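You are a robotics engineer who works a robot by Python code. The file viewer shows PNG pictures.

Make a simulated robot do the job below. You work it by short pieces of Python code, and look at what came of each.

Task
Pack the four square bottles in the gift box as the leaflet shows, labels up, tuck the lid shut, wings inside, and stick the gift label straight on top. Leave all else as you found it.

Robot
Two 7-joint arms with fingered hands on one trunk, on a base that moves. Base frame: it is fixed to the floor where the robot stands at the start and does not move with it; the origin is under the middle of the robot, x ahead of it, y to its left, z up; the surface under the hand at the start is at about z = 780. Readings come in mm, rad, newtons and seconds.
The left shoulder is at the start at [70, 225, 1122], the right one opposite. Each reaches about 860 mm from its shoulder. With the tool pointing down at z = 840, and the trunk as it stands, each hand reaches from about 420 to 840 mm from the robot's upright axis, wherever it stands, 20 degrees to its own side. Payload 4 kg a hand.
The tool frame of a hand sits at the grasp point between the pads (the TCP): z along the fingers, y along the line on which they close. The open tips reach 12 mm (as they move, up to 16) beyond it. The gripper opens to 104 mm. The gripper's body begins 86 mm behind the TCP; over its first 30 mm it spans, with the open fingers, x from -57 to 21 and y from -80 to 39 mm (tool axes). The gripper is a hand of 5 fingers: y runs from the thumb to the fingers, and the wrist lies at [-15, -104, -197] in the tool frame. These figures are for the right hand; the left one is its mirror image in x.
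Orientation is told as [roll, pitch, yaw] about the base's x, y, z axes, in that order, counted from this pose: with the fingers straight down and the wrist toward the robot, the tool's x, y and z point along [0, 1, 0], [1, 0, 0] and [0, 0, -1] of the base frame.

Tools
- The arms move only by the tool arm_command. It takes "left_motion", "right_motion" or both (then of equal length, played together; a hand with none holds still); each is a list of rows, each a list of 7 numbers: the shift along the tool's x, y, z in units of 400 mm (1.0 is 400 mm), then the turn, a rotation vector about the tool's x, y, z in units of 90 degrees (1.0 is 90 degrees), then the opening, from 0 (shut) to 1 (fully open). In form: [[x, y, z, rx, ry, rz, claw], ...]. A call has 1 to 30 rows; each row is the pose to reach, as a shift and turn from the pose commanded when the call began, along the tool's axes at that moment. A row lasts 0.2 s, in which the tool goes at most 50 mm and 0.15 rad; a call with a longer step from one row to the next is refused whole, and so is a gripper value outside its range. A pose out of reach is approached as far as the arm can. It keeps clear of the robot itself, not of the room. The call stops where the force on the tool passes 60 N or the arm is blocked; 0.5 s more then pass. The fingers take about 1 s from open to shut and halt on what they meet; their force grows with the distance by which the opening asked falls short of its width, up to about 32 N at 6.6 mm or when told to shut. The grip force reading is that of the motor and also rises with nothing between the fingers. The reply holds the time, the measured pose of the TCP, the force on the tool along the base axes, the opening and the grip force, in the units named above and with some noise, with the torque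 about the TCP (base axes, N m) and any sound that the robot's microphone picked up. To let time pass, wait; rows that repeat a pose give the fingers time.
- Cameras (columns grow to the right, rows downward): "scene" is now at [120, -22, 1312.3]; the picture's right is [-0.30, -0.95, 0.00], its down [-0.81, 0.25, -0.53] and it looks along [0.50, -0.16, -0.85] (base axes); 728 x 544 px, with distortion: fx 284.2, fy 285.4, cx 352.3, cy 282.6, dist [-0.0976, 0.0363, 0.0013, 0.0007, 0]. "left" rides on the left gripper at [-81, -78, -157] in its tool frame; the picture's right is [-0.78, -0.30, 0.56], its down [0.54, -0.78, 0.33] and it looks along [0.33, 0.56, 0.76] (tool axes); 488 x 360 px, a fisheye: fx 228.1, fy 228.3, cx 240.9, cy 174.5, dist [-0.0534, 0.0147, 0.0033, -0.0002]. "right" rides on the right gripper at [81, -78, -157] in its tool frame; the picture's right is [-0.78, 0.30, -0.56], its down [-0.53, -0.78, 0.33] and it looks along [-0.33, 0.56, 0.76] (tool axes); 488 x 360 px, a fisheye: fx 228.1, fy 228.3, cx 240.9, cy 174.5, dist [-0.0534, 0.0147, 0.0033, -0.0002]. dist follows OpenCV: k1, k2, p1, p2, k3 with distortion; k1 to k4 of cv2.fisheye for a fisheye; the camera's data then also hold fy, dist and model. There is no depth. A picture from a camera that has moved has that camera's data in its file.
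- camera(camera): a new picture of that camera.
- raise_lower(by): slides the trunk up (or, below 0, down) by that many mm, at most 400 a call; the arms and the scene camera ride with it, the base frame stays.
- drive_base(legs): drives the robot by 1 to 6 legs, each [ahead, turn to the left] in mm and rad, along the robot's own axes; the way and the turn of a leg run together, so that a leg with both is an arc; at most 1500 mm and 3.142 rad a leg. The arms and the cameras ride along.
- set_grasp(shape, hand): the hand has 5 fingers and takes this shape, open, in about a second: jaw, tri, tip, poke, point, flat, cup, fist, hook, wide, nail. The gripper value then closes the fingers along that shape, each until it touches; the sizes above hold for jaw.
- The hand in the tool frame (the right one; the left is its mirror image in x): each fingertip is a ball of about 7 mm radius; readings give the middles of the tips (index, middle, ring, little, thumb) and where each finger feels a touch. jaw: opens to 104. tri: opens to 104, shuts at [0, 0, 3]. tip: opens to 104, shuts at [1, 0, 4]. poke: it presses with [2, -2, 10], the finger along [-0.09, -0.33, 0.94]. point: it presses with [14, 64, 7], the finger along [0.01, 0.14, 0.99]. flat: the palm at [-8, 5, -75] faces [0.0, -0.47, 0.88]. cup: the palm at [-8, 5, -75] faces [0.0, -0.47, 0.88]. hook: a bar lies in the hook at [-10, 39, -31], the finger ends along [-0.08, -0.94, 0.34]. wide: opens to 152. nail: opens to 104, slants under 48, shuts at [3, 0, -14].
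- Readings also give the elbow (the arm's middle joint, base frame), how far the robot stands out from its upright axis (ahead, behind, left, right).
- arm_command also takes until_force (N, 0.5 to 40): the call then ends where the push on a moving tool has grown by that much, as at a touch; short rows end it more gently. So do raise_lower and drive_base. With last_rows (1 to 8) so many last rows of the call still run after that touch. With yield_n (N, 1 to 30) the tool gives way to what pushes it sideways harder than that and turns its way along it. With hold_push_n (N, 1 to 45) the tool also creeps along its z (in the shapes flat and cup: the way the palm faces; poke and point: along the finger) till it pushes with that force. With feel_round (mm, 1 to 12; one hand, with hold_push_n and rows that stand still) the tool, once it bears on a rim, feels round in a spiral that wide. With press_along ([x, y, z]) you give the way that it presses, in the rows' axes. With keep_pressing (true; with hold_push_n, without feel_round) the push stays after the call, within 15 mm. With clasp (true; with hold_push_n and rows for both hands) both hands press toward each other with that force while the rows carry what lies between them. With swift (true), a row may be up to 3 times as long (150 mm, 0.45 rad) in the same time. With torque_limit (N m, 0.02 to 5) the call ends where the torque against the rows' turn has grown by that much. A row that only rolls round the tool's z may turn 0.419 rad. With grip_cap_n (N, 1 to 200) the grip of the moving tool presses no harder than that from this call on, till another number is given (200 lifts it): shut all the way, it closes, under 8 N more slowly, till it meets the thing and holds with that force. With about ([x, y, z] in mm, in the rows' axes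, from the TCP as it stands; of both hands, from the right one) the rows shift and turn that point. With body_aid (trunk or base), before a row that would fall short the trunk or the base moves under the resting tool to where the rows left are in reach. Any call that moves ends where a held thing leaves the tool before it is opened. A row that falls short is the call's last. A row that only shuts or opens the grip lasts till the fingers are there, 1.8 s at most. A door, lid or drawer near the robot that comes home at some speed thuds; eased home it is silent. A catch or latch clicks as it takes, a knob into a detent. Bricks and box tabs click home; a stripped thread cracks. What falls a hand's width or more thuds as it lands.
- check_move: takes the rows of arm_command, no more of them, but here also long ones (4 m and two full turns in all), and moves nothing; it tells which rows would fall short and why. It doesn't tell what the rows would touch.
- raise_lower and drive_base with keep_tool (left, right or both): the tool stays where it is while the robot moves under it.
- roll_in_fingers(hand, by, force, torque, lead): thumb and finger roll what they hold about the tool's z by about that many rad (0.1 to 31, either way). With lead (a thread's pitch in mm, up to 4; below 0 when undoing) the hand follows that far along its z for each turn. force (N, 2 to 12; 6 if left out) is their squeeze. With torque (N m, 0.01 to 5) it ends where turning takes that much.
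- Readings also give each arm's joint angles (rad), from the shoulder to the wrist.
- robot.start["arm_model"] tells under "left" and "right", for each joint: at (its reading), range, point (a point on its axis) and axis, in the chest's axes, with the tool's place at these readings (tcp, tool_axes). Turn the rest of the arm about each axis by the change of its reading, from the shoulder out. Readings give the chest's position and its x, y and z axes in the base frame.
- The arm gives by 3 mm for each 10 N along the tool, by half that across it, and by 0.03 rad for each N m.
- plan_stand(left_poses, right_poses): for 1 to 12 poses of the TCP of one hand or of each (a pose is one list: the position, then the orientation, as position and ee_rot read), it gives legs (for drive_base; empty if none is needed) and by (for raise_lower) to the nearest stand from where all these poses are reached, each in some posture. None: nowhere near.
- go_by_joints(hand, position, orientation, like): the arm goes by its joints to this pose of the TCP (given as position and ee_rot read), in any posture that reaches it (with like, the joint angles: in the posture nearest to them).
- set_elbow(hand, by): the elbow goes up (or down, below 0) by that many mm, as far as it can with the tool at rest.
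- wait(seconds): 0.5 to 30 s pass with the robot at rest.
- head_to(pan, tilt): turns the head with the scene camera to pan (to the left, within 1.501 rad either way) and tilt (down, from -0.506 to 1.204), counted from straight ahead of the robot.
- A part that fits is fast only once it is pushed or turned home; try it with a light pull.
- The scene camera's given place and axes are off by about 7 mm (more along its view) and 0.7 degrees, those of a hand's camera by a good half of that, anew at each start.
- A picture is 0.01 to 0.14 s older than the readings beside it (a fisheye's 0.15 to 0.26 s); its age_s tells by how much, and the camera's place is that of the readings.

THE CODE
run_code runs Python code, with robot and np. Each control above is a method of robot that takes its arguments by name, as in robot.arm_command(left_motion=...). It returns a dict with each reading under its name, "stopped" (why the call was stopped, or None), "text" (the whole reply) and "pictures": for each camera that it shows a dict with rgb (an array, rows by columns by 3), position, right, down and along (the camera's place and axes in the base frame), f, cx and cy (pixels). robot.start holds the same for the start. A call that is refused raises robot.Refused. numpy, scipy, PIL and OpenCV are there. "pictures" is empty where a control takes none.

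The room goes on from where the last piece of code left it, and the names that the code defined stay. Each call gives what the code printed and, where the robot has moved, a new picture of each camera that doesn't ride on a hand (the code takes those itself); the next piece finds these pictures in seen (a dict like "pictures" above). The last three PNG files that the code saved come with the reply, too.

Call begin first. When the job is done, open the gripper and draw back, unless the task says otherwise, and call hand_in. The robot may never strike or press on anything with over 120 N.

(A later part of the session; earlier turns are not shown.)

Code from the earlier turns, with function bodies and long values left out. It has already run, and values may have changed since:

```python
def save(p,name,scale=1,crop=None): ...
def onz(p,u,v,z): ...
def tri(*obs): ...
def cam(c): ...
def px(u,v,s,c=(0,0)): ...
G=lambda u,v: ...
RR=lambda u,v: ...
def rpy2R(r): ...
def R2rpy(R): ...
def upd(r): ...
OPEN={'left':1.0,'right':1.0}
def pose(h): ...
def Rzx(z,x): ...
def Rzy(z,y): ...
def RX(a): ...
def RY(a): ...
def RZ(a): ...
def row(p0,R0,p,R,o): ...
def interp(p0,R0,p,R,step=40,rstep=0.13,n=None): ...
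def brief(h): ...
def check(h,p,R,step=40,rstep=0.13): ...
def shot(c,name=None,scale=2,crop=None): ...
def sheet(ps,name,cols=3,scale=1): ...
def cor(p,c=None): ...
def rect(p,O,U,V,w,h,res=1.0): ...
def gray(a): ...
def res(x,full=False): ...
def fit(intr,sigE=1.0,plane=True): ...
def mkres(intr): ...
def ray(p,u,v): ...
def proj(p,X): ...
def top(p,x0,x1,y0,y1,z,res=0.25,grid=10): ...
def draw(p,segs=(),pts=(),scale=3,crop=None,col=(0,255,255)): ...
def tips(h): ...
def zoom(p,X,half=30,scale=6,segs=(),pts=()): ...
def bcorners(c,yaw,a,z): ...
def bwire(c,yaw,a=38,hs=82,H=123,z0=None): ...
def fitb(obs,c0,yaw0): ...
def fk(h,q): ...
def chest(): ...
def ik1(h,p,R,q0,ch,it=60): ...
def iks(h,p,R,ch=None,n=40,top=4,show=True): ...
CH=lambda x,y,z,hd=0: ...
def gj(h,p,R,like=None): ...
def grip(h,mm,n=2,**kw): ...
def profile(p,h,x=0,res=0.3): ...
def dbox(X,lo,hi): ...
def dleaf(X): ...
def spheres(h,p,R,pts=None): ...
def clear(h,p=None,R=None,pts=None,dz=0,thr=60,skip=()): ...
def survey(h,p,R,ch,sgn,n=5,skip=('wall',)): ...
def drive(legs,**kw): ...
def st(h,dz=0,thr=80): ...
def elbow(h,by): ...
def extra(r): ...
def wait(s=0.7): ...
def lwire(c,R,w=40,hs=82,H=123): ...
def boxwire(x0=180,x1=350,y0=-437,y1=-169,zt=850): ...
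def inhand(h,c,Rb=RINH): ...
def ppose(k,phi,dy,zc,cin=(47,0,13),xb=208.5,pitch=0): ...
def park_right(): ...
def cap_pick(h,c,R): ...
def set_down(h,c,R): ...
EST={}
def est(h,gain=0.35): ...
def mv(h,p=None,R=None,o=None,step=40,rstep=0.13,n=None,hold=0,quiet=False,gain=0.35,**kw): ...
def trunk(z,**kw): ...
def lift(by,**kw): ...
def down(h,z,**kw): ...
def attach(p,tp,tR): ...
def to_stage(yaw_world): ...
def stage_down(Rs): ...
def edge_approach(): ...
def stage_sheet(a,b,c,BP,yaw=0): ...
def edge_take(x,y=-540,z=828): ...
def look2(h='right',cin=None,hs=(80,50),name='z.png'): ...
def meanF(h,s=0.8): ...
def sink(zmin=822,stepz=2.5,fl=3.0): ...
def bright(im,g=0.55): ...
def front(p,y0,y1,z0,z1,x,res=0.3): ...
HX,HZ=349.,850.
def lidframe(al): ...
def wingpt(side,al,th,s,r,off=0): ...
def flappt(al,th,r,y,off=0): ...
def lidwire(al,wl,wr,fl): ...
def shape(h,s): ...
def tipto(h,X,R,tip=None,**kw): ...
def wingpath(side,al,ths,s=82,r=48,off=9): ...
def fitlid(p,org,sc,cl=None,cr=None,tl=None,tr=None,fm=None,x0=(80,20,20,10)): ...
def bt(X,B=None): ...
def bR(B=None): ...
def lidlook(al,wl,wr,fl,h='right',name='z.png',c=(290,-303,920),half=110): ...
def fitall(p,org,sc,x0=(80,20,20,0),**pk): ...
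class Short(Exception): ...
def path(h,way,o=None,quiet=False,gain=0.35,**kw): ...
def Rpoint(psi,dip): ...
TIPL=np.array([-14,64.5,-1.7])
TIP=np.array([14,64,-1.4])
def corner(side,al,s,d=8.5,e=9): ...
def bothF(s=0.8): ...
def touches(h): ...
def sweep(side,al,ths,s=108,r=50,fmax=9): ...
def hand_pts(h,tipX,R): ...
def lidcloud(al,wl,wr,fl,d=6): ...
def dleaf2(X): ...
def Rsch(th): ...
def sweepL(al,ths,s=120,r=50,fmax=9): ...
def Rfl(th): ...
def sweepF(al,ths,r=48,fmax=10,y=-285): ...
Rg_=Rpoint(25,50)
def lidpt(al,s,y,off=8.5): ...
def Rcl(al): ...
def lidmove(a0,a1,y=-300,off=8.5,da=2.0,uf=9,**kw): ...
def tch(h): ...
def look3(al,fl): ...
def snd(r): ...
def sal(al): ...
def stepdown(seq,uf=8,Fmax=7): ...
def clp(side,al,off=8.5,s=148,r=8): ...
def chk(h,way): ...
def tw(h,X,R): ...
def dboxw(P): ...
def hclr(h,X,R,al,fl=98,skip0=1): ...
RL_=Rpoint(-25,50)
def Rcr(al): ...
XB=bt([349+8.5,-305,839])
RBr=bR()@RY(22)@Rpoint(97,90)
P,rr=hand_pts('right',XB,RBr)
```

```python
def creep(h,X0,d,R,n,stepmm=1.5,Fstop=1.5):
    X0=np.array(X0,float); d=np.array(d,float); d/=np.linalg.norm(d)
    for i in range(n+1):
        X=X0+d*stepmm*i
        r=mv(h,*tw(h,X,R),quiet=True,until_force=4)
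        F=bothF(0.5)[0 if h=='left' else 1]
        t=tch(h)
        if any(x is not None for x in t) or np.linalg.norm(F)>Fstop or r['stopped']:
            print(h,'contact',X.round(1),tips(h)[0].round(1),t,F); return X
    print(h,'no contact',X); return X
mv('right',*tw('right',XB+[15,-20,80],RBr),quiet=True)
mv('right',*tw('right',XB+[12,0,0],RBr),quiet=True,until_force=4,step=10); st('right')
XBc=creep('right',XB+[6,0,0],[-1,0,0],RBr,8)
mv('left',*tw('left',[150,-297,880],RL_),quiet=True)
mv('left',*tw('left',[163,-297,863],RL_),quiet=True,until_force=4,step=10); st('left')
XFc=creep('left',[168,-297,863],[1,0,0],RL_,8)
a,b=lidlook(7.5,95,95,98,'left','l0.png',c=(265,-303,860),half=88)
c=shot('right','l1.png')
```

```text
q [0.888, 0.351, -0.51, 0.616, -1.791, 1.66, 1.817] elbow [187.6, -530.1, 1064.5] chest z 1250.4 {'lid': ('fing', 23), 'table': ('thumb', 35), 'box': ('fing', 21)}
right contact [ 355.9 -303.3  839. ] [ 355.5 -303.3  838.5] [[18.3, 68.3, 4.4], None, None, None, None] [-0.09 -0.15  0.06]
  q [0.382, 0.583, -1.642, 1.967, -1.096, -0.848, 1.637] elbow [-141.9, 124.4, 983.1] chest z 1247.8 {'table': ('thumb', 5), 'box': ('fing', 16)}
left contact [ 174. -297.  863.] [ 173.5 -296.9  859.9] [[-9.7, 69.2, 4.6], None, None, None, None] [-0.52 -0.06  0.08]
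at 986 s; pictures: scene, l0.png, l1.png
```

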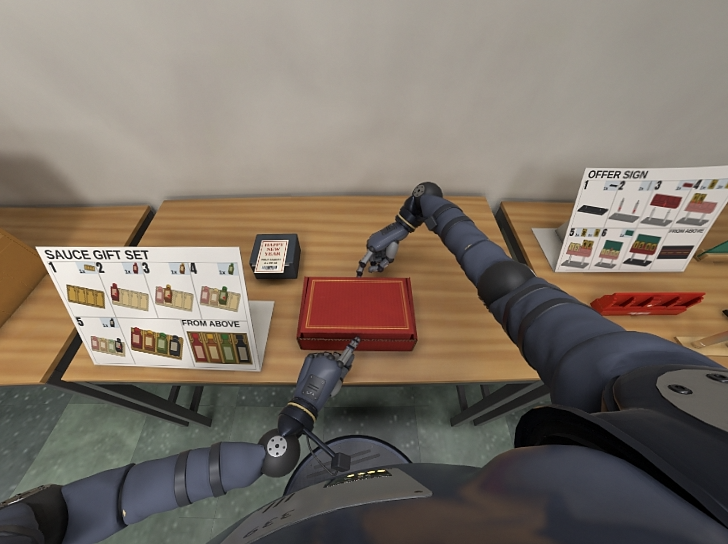

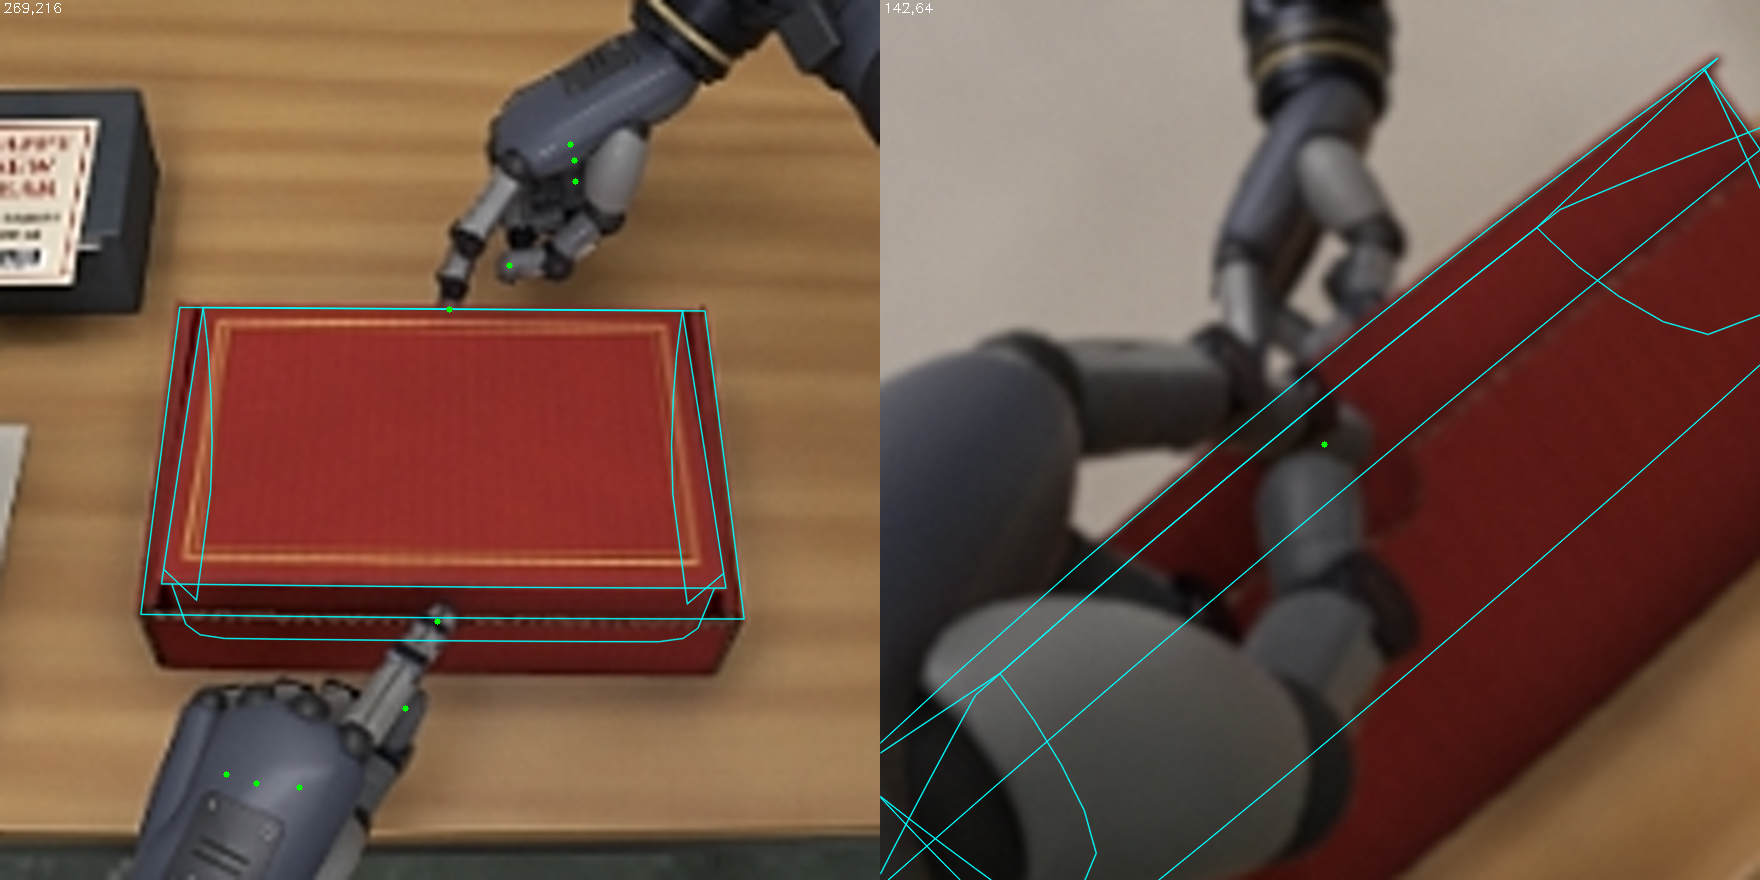

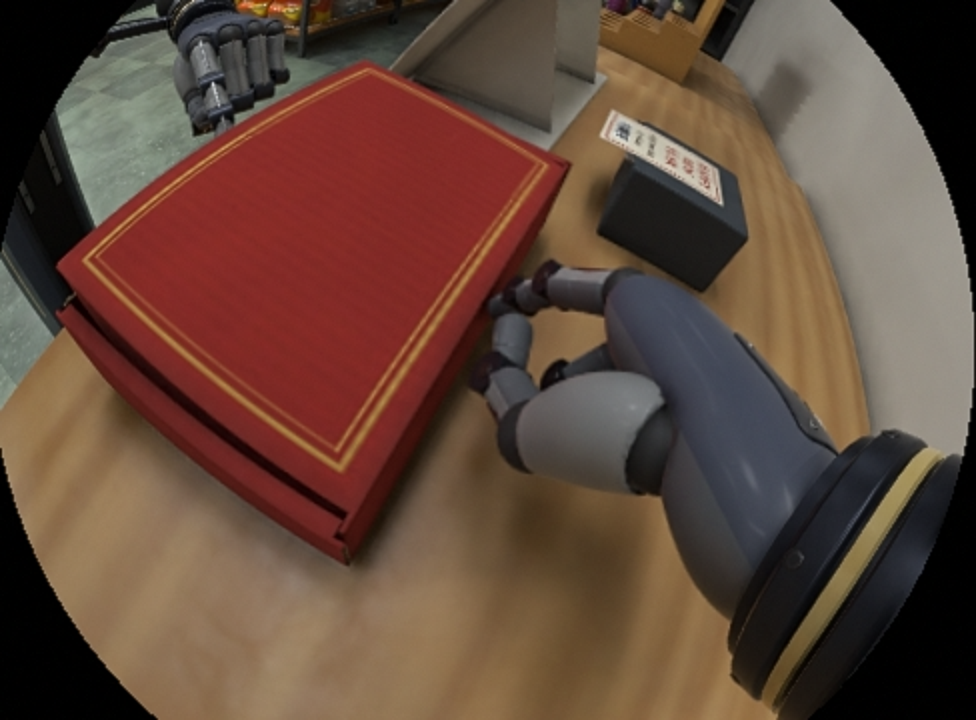

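```python
HW=bt([HX,-300,HZ])
def arcpt(ph,rad,y=-299): 
    e,n=lidframe(ph); return np.array([HW[0],y,HW[2]])+rad*e
def rt(F,ph):
    e,n=lidframe(ph); return float(F@e),float(F@n)
rad=173.8; ph=4.3
for i in range(6):
    rad-=1.2
    mv('left',*tw('left',arcpt(ph,rad),RL_),quiet=True,until_force=6)
    FL,FR=bothF(0.6); print(round(rad,1),np.round(rt(FL,ph),2),FR)
    if rt(FL,ph)[0]>3.8: break
def liftarc(ph1,d=4,Ft=4.5,R=None):
    global ph,rad
    while ph<ph1-1e-6:
        p2=min(ph1,ph+d)
        r=path('left',[tw('left',arcpt(p,rad),RL_ if R is None else R) for p in np.linspace(ph,p2,4)[1:]],quiet=True,until_force=7); ph=p2
        FL,FR=bothF(0.6); fr,ft=rt(FL,ph)
        print(round(ph,1),round(rad,1),'radial',round(fr,2),'tang',round(ft,2),FR,tch('left')[0],r['stopped'])
        if r['stopped'] or fr<0.8: break
        rad+=np.clip((fr-Ft)*0.5,-1.5,1.5)
liftarc(24)
a,b=lidlook(ph+3.5,95,95,98,'left','l0.png',c=(265,-303,880),half=88)
c=shot('right','l1.png')
```

```text
172.6 [ 2.81 -0.3 ] [ 0.72 -0.05  0.04]
171.4 [ 3.54 -0.22] [ 1.63  0.05 -0.27]
170.2 [ 4.38 -0.26] [ 2.64 -1.01 -0.05]
8.3 170.2 radial 4.21 tang -0.52 [ 2.91  0.08 -0.17] [-10.2, 70.0, 4.8] None
12.3 170.1 radial 4.79 tang 0.17 [ 3.42  0.67 -0.97] [-10.3, 68.2, 5.3] None
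16.3 170.2 radial 5.46 tang 0.0 [4.41 0.27 0.  ] [-11.0, 70.2, 4.7] None
20.3 170.7 radial 2.8 tang 0.04 [ 4.5  -1.06 -0.28] [-10.4, 68.2, 5.0] None
24 169.8 radial 3.67 tang -0.02 [ 4.98 -0.6  -0.17] [-9.6, 69.6, 4.6] None
at 999 s; pictures: scene, l0.png, l1.png
```

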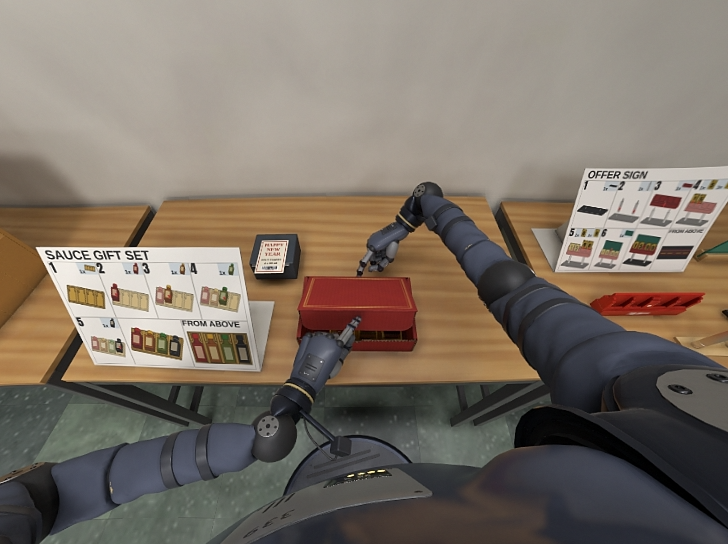

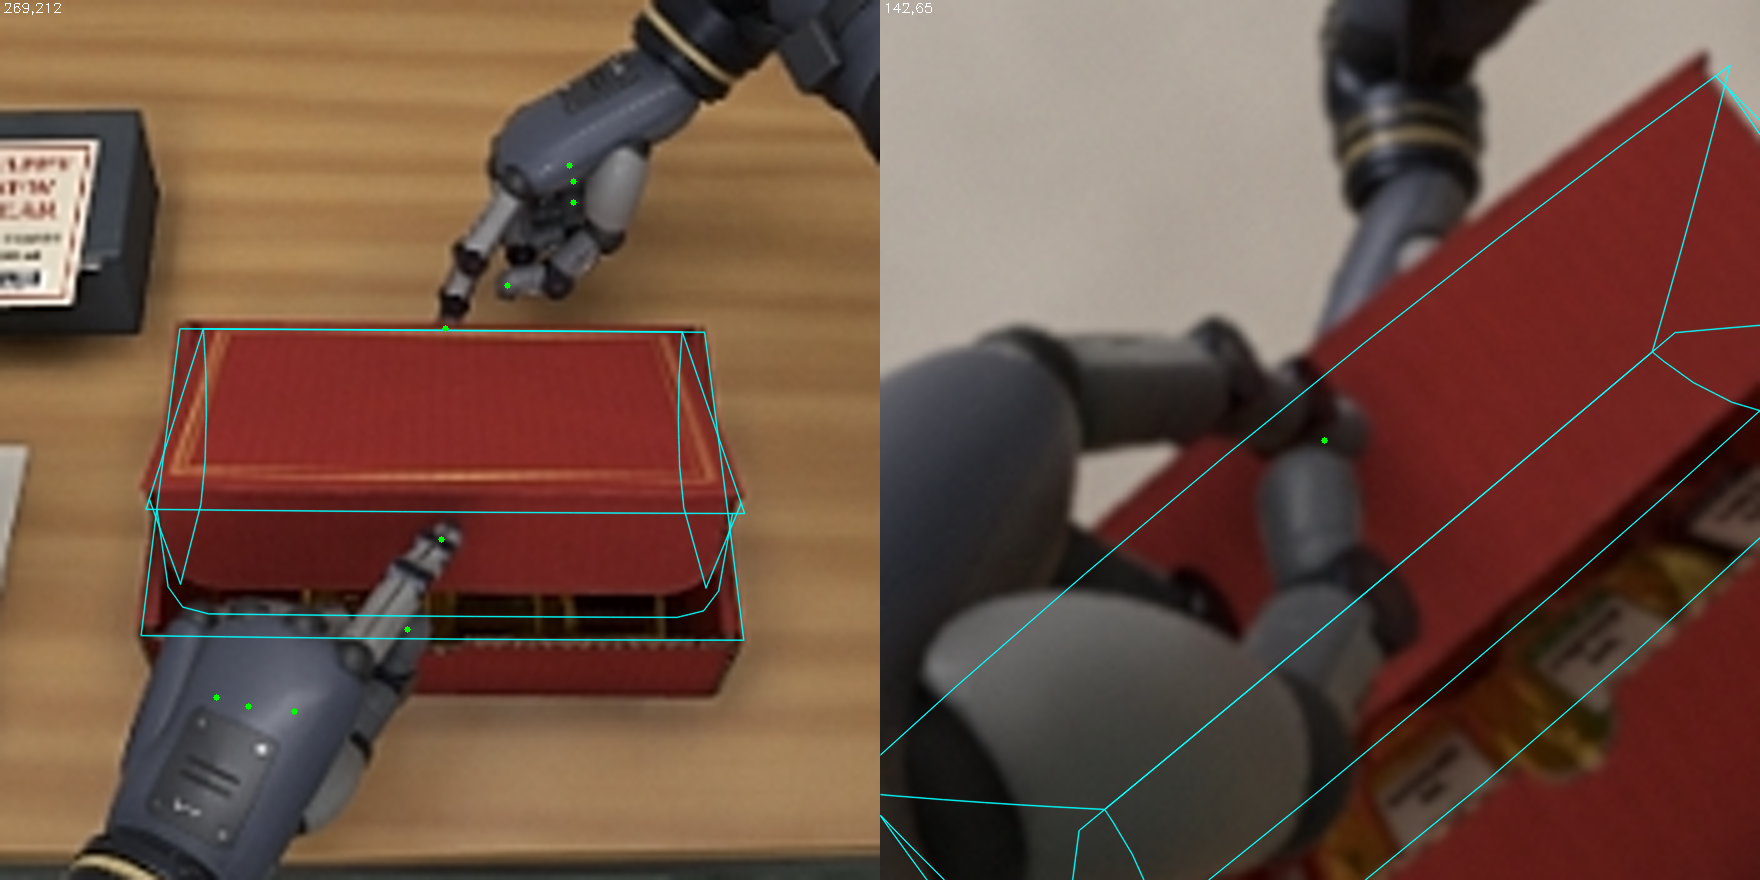

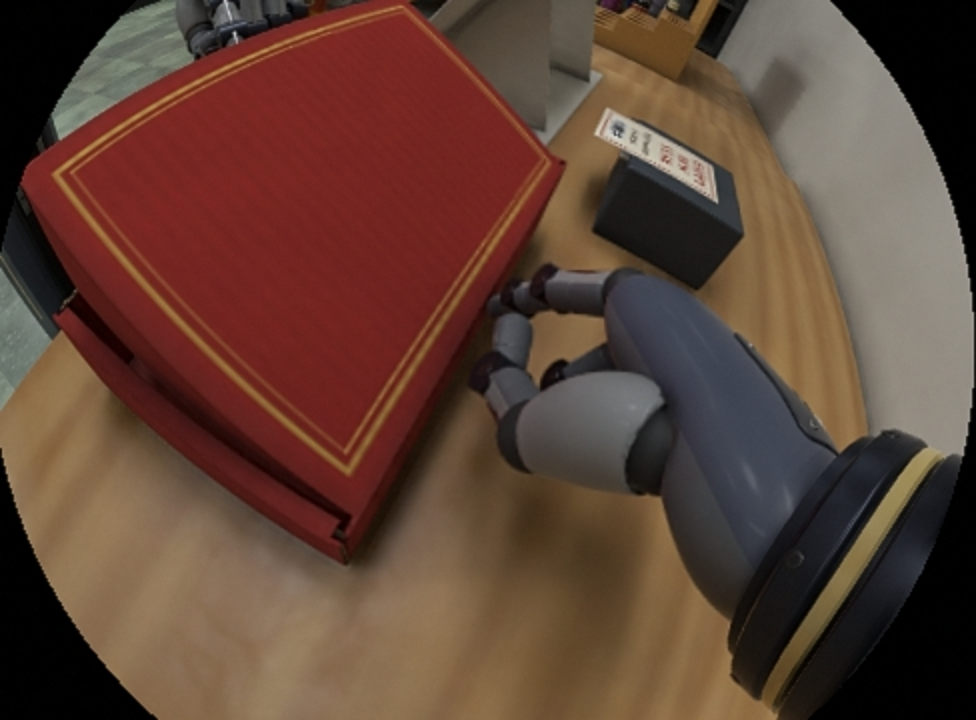

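```python
def RLa(p): return Rpoint(-25,50+0.45*max(0,p-24))
def liftarc(ph1,d=4,Ft=4.0):
    global ph,rad
    while ph<ph1-1e-6:
        p2=min(ph1,ph+d)
        r=path('left',[tw('left',arcpt(p,rad),RLa(p)) for p in np.linspace(ph,p2,4)[1:]],quiet=True,until_force=7); ph=p2
        FL,FR=bothF(0.6); fr,ft=rt(FL,ph)
        print(round(ph,1),round(rad,1),'radial',round(fr,2),'tang',round(ft,2),FR,tch('left'),r['stopped'])
        if r['stopped'] or fr<0.8: break
        rad+=np.clip((fr-Ft)*0.5,-1.5,1.5)
liftarc(56)
st('left')
a,b=lidlook(ph+8,95,95,104,'left','l0.png',c=(265,-303,900),half=88)
c=shot('right','l1.png')
```

```text
28 169.4 radial 2.74 tang 0.97 [ 4.79 -0.55  0.  ] [[-10.7, 70.0, 5.1], None, None, None, None] None
32 168.8 radial 3.98 tang 0.6 [ 4.83 -0.02  0.37] [[-9.7, 67.5, 4.9], None, None, None, None] None
36 168.8 radial 4.18 tang 0.59 [ 5.38 -0.75 -0.44] [[-11.5, 70.9, 4.8], None, None, None, None] None
40 168.9 radial 2.91 tang 0.69 [ 5.41 -0.57 -0.44] [[-9.7, 70.1, 5.3], None, None, None, None] None
44 168.3 radial 4.69 tang 0.7 [ 5.44 -0.88  0.04] [[-10.3, 68.8, 5.2], None, None, None, None] None
48 168.7 radial 2.87 tang 0.98 [ 6.02  0.04 -0.28] [[-10.9, 68.9, 4.8], None, None, None, None] None
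52 168.1 radial 2.92 tang 0.91 [ 5.57 -0.47 -0.41] [[-9.8, 68.7, 5.6], None, None, None, None] None
56 167.6 radial 3.53 tang 0.2 [ 5.31 -0.42 -0.27] [[-10.2, 69.3, 4.9], None, None, None, None] None
  q [0.871, 0.489, -1.503, 2.232, -0.028, -1.127, 1.127] elbow [-11.3, 130.7, 1058.1] chest z 1250.5 {}
at 1012 s; pictures: scene, l0.png, l1.png
```

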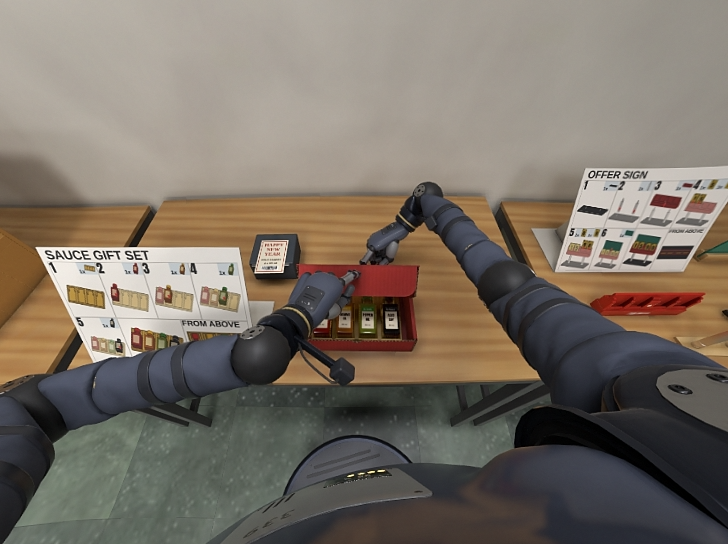

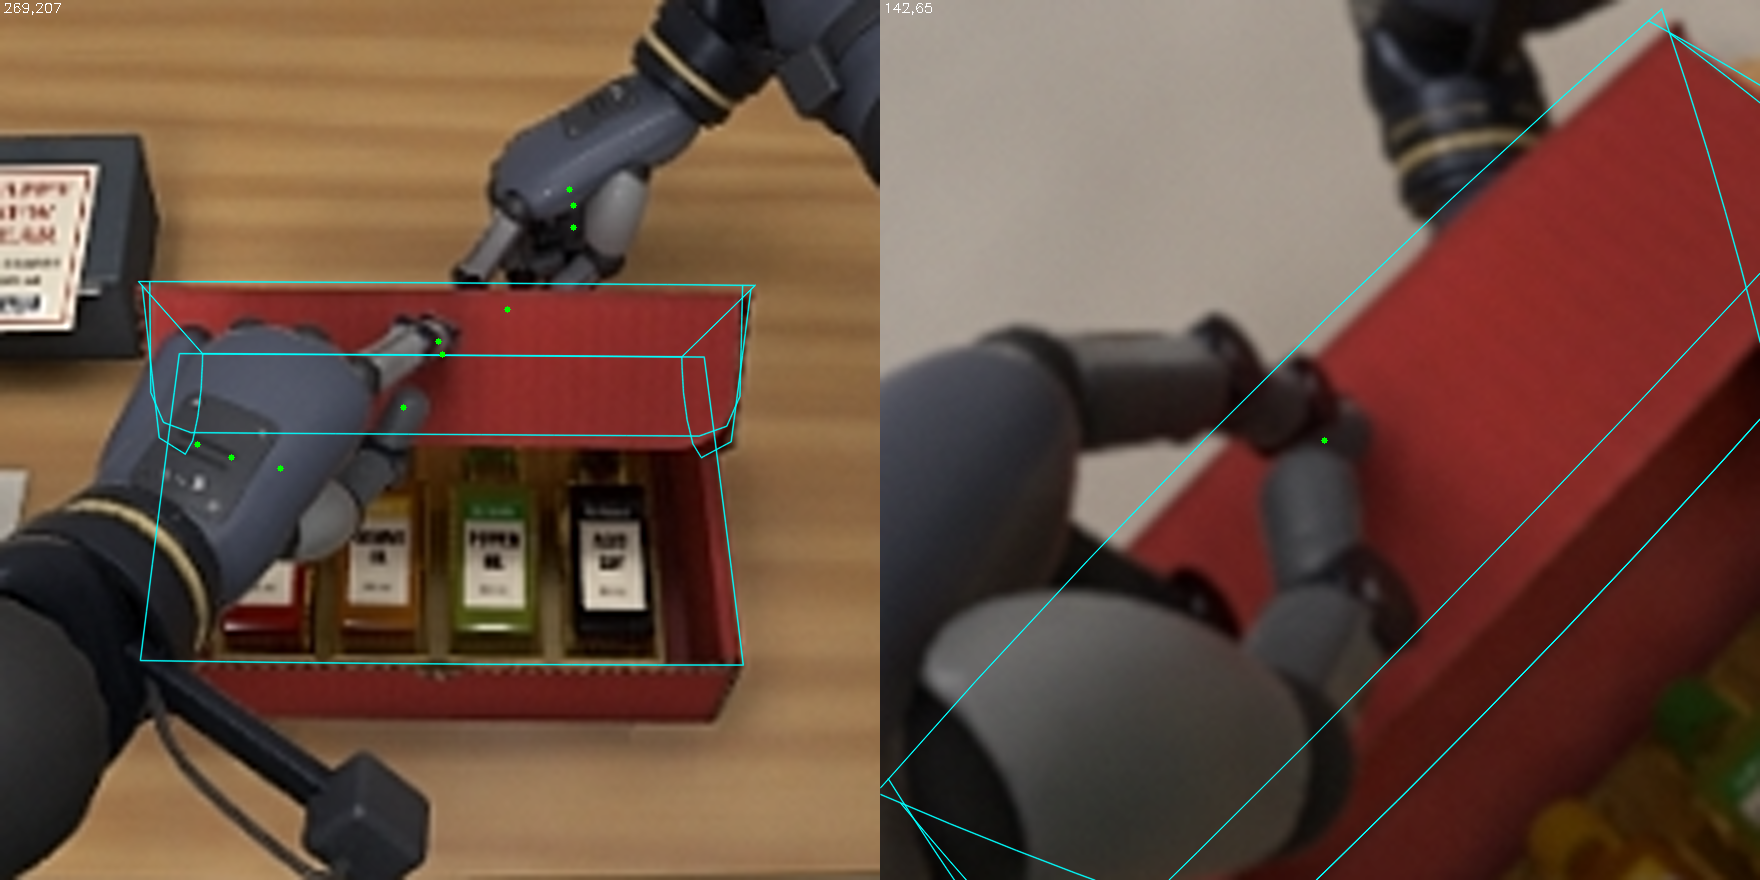

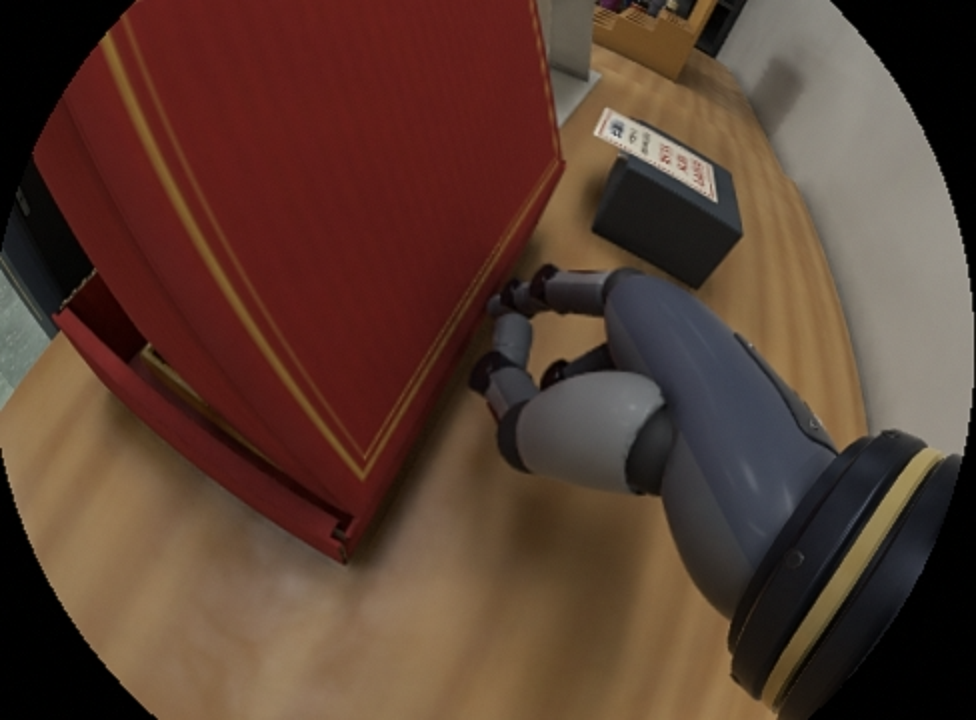

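```python
mv('right',*tw('right',XBc+[14,0,0],RBr),quiet=True,step=5)
mv('right',*tw('right',[380,-470,860],RBr),quiet=True)
mv('right',*tw('right',[370,-480,1000],Rcr(0)),quiet=True); st('right')
liftarc(96,Ft=3.5)
st('left')
a,b=lidlook(ph+7,95,95,104,'left','l0.png',c=(300,-303,920),half=110)
c=shot('right','l1.png')
```

```text
q [0.311, 0.958, 0.031, 1.733, -1.693, 1.513, 2.44] elbow [55.3, -740.5, 1075.8] chest z 1250.0 {}
60 167.3 radial 2.9 tang 0.4 [ 0.09 -0.09 -0.16] [[-10.5, 69.4, 5.5], None, None, None, None] None
64 167.0 radial 3.85 tang 0.5 [-0.25  0.03 -0.08] [[-11.1, 69.6, 4.8], None, None, None, None] None
68 167.2 radial 4.41 tang 0.45 [-0.23  0.14 -0.04] [[-11.3, 67.9, 4.6], None, None, None, None] None
72 167.7 radial 3.95 tang 0.86 [ 0.09 -0.27  0.2 ] [[-10.0, 66.7, 5.2], None, None, None, None] None
76 167.9 radial 4.0 tang 0.57 [ 0.03 -0.09  0.08] [[-11.3, 66.1, 4.2], None, None, None, None] None
80 168.1 radial 3.81 tang 0.79 [-0.15  0.2  -0.04] [[-10.7, 66.1, 5.0], None, None, None, None] None
84 168.3 radial 2.99 tang 0.8 [ 0.33 -0.21 -0.25] [[-13.4, 64.7, 5.5], None, None, None, None] None
88 168.0 radial 3.38 tang 0.62 [ 0.07 -0.14 -0.04] [[-12.1, 65.9, 5.1], None, None, None, None] None
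92 168.0 radial 3.25 tang 0.91 [0.39 0.19 0.18] [[-12.9, 65.0, 5.3], None, None, None, None] None
96 167.8 radial 3.29 tang 1.36 [-0.38 -0.41 -0.13] [[-12.7, 62.8, 4.1], None, None, None, None] None
  q [1.208, 0.288, -1.358, 1.806, 0.705, -1.178, 0.82] elbow [71.9, 91.2, 1138.7] chest z 1250.0 {}
at 1033 s; pictures: scene, l0.png, l1.png
```

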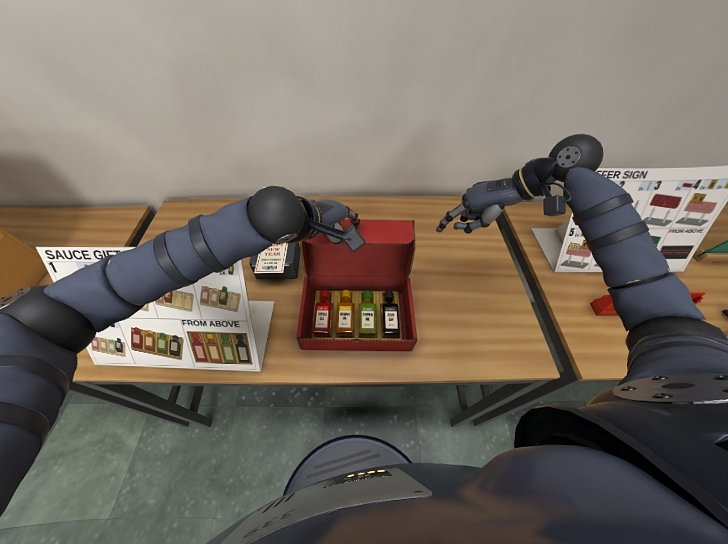

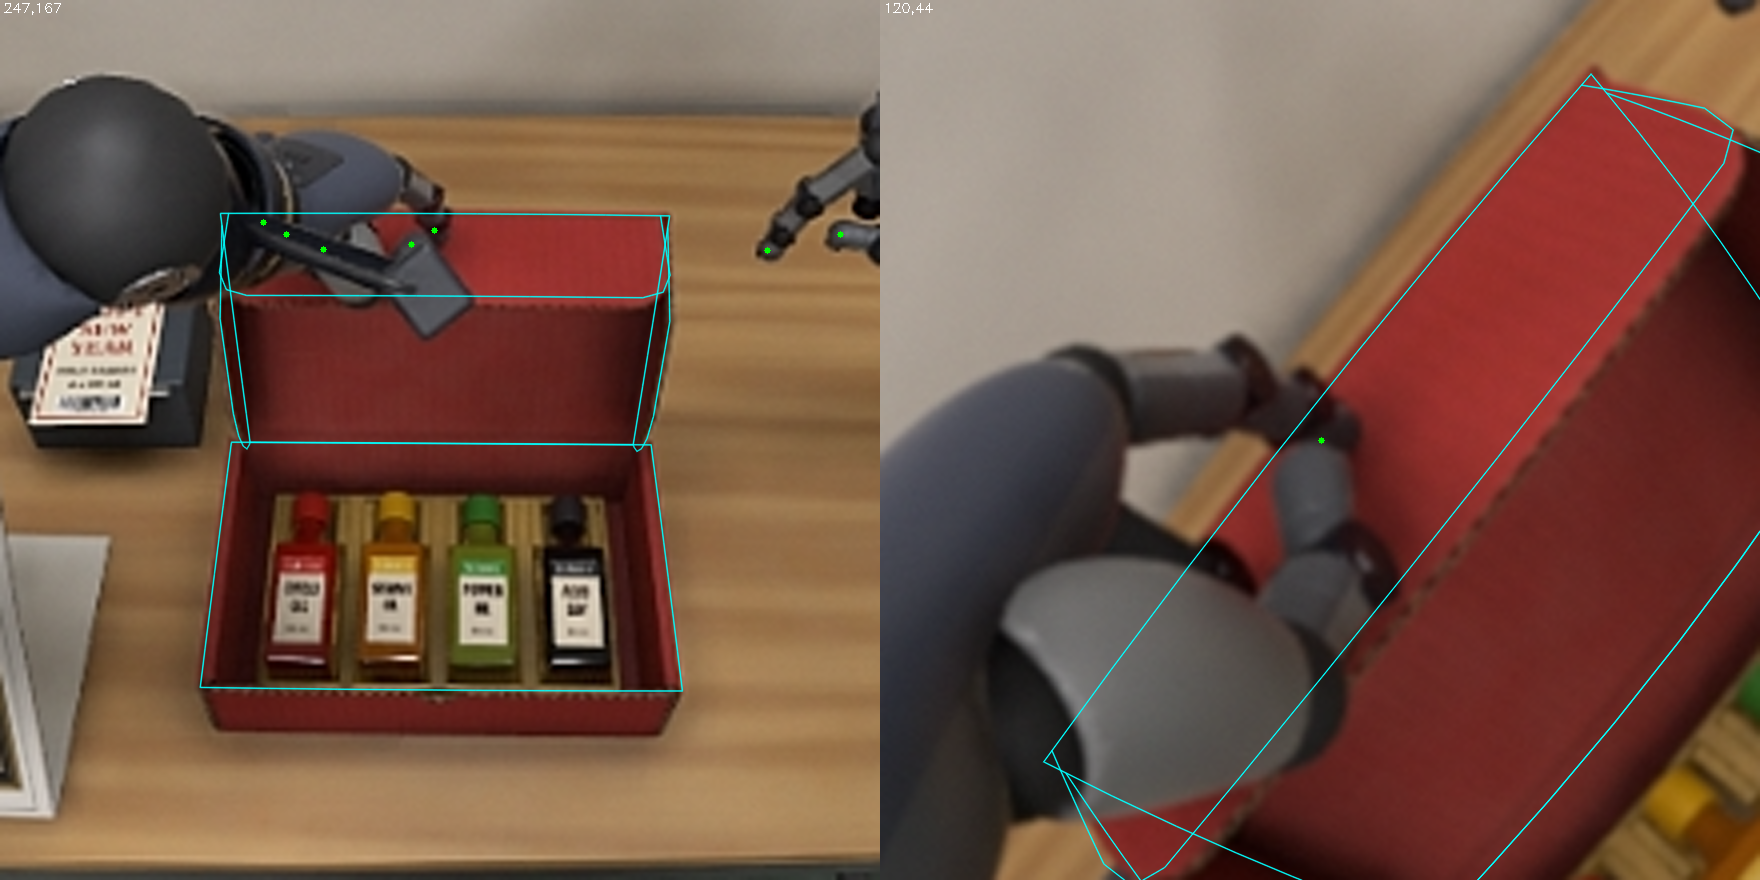

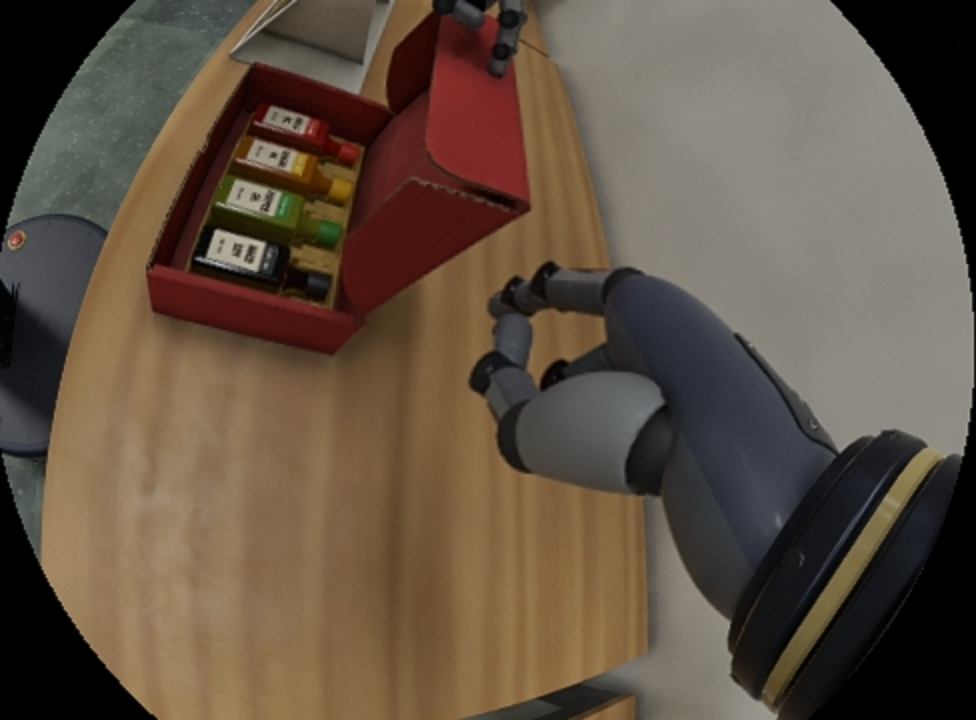

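```python
r=path('left',[tw('left',arcpt(p,rad+0.5),RLa(p)) for p in np.linspace(96,86,6)[1:]],quiet=True,until_force=7); ph=86
print(np.round(rt(bothF()[0],ph),2))
r=path('left',[tw('left',arcpt(86,rad+d),RLa(86)) for d in (2,4,7,12,25,40)],quiet=True)
mv('left',*tw('left',[230,-260,1070],RLa(70)),quiet=True)
mv('left',*tw('left',[170,-250,1000],RL_),quiet=True); st('left')
bothF()
a,b=lidlook(85,95,95,98,'left','l0.png',c=(300,-303,920),half=110)
c=shot('right')
sheet([zoom(c,bt([300,-340,930]),110,4,segs=[bt(s) for s in lidwire(85,95,95,98)])],'l1.png',1)
```

```text
[4.15 0.18]
  q [0.578, 0.785, -1.58, 2.428, -0.67, -0.956, 1.332] elbow [-130.0, 185.1, 1043.2] chest z 1247.6 {}
at 1040 s; pictures: scene, l0.png, l1.png
```

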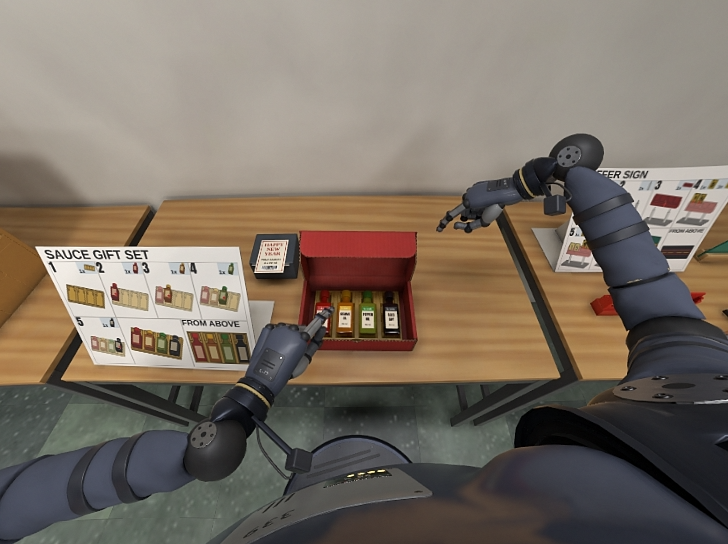

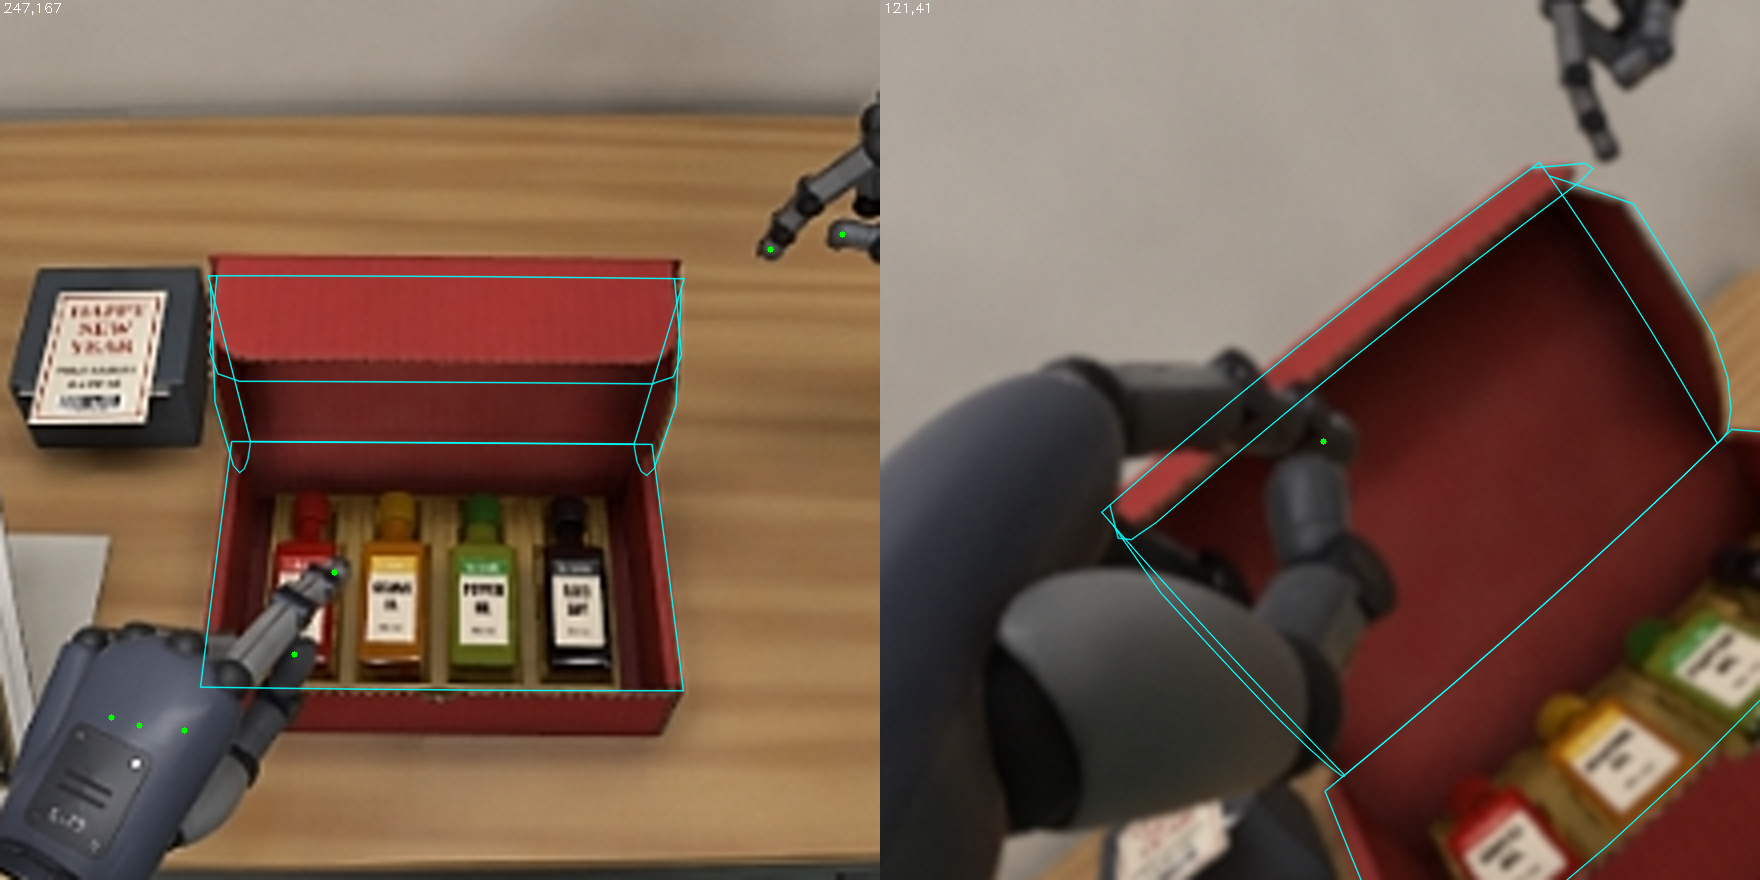

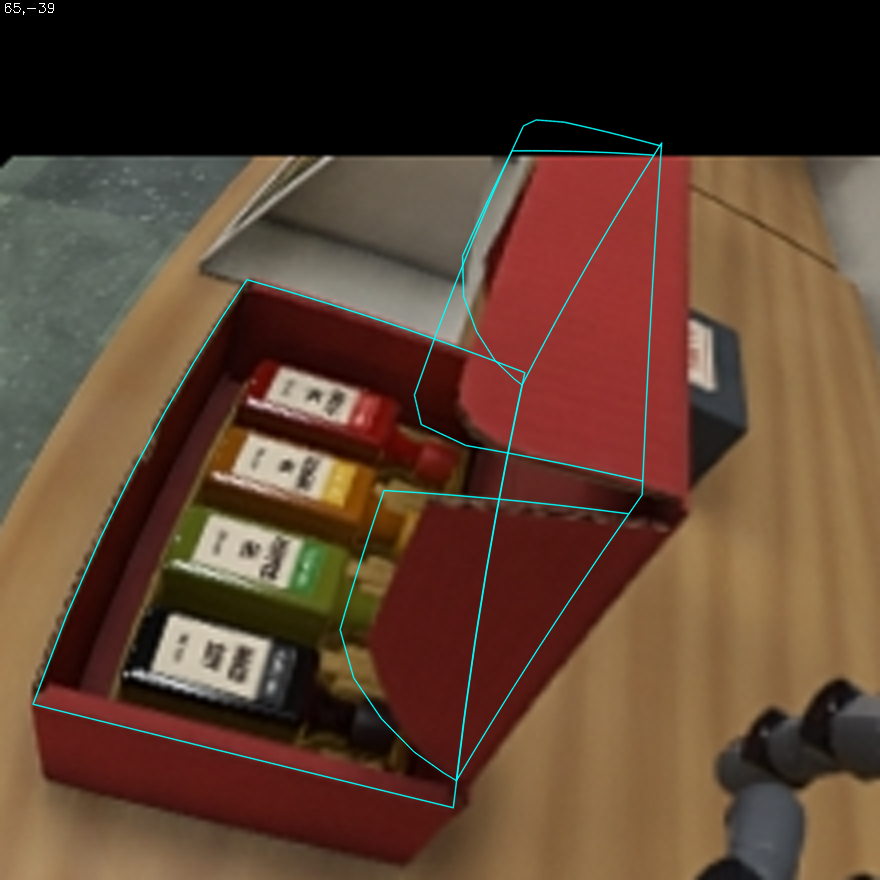

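```python
def path2(wl,wr,quiet=True,**kw):
    pl,Rl=est('left'); pr,Rr=est('right')
    m=dict(left_motion=[row(pl,Rl,a,b,OPEN['left']) for a,b in wl],right_motion=[row(pr,Rr,a,b,OPEN['right']) for a,b in wr])
    t=robot.check_move(**m)['text']
    if not t.startswith('every'): raise Short(t.split('\n')[0])
    r=upd(robot.arm_command(**m,**kw))
    if r['stopped'] or not quiet: extra(r)
    for h,w in (('left',wl),('right',wr)):
        if r['stopped']: EST.pop(h,None)
        else: EST[h]=(np.array(w[-1][0],float),w[-1][1])
    return r
AL=89.3
RT=bR()@RY(8)@Rpoint(85,90); RU=Rpoint(-22,20)
def fp(th,r,off,y=-303,al=None): return bt(flappt(AL if al is None else al,th,r,y,off))
for th in (98,70,40):
    print(th,hclr('right',fp(th,6+(98-th)*0.122,8.5),RT,AL,th),hclr('left',fp(th,54-(98-th)*0.122,-8.5),RU,AL,th))
print(chk('right',[tw('right',[370,-470,1060],RT),tw('right',fp(98,6,30),RT),tw('right',fp(98,6,8.5),RT)]))
print(chk('left',[tw('left',[220,-280,985],RU),tw('left',fp(98,54,-22),RU),tw('left',fp(40,48,-8.5),RU)]))
mv('right',*tw('right',[370,-480,1065],RT),quiet=True)
mv('right',*tw('right',fp(98,6,30),RT),quiet=True); st('right')
mv('left',*tw('left',[220,-280,985],RU),quiet=True); st('left')
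a,b=lidlook(AL,95,95,98,'left','l0.png',c=(300,-303,920),half=110)
c=shot('right')
sheet([zoom(c,fp(98,30,0),110,4,segs=[bt(s) for s in lidwire(AL,95,95,98)],pts=np.vstack([tips('right')[:1],tips('left')[:1]]))],'l1.png',1)
```

```text
98 (26, 4) (25, 8)
70 (20, 4) (28, 1)
40 (9, 4) (33, 1)
every row is in reach
every row is in reach
  q [0.84, 0.721, -0.499, 1.658, -1.639, 1.632, 2.616] elbow [161.2, -647.9, 1094.3] chest z 1249.3 {}
  q [0.431, 0.51, -1.538, 1.827, -1.676, -0.93, 2.098] elbow [-119.3, 106.1, 978.1] chest z 1249.1 {'box': ('thumb', 28)}
at 1044 s; pictures: scene, l0.png, l1.png
```

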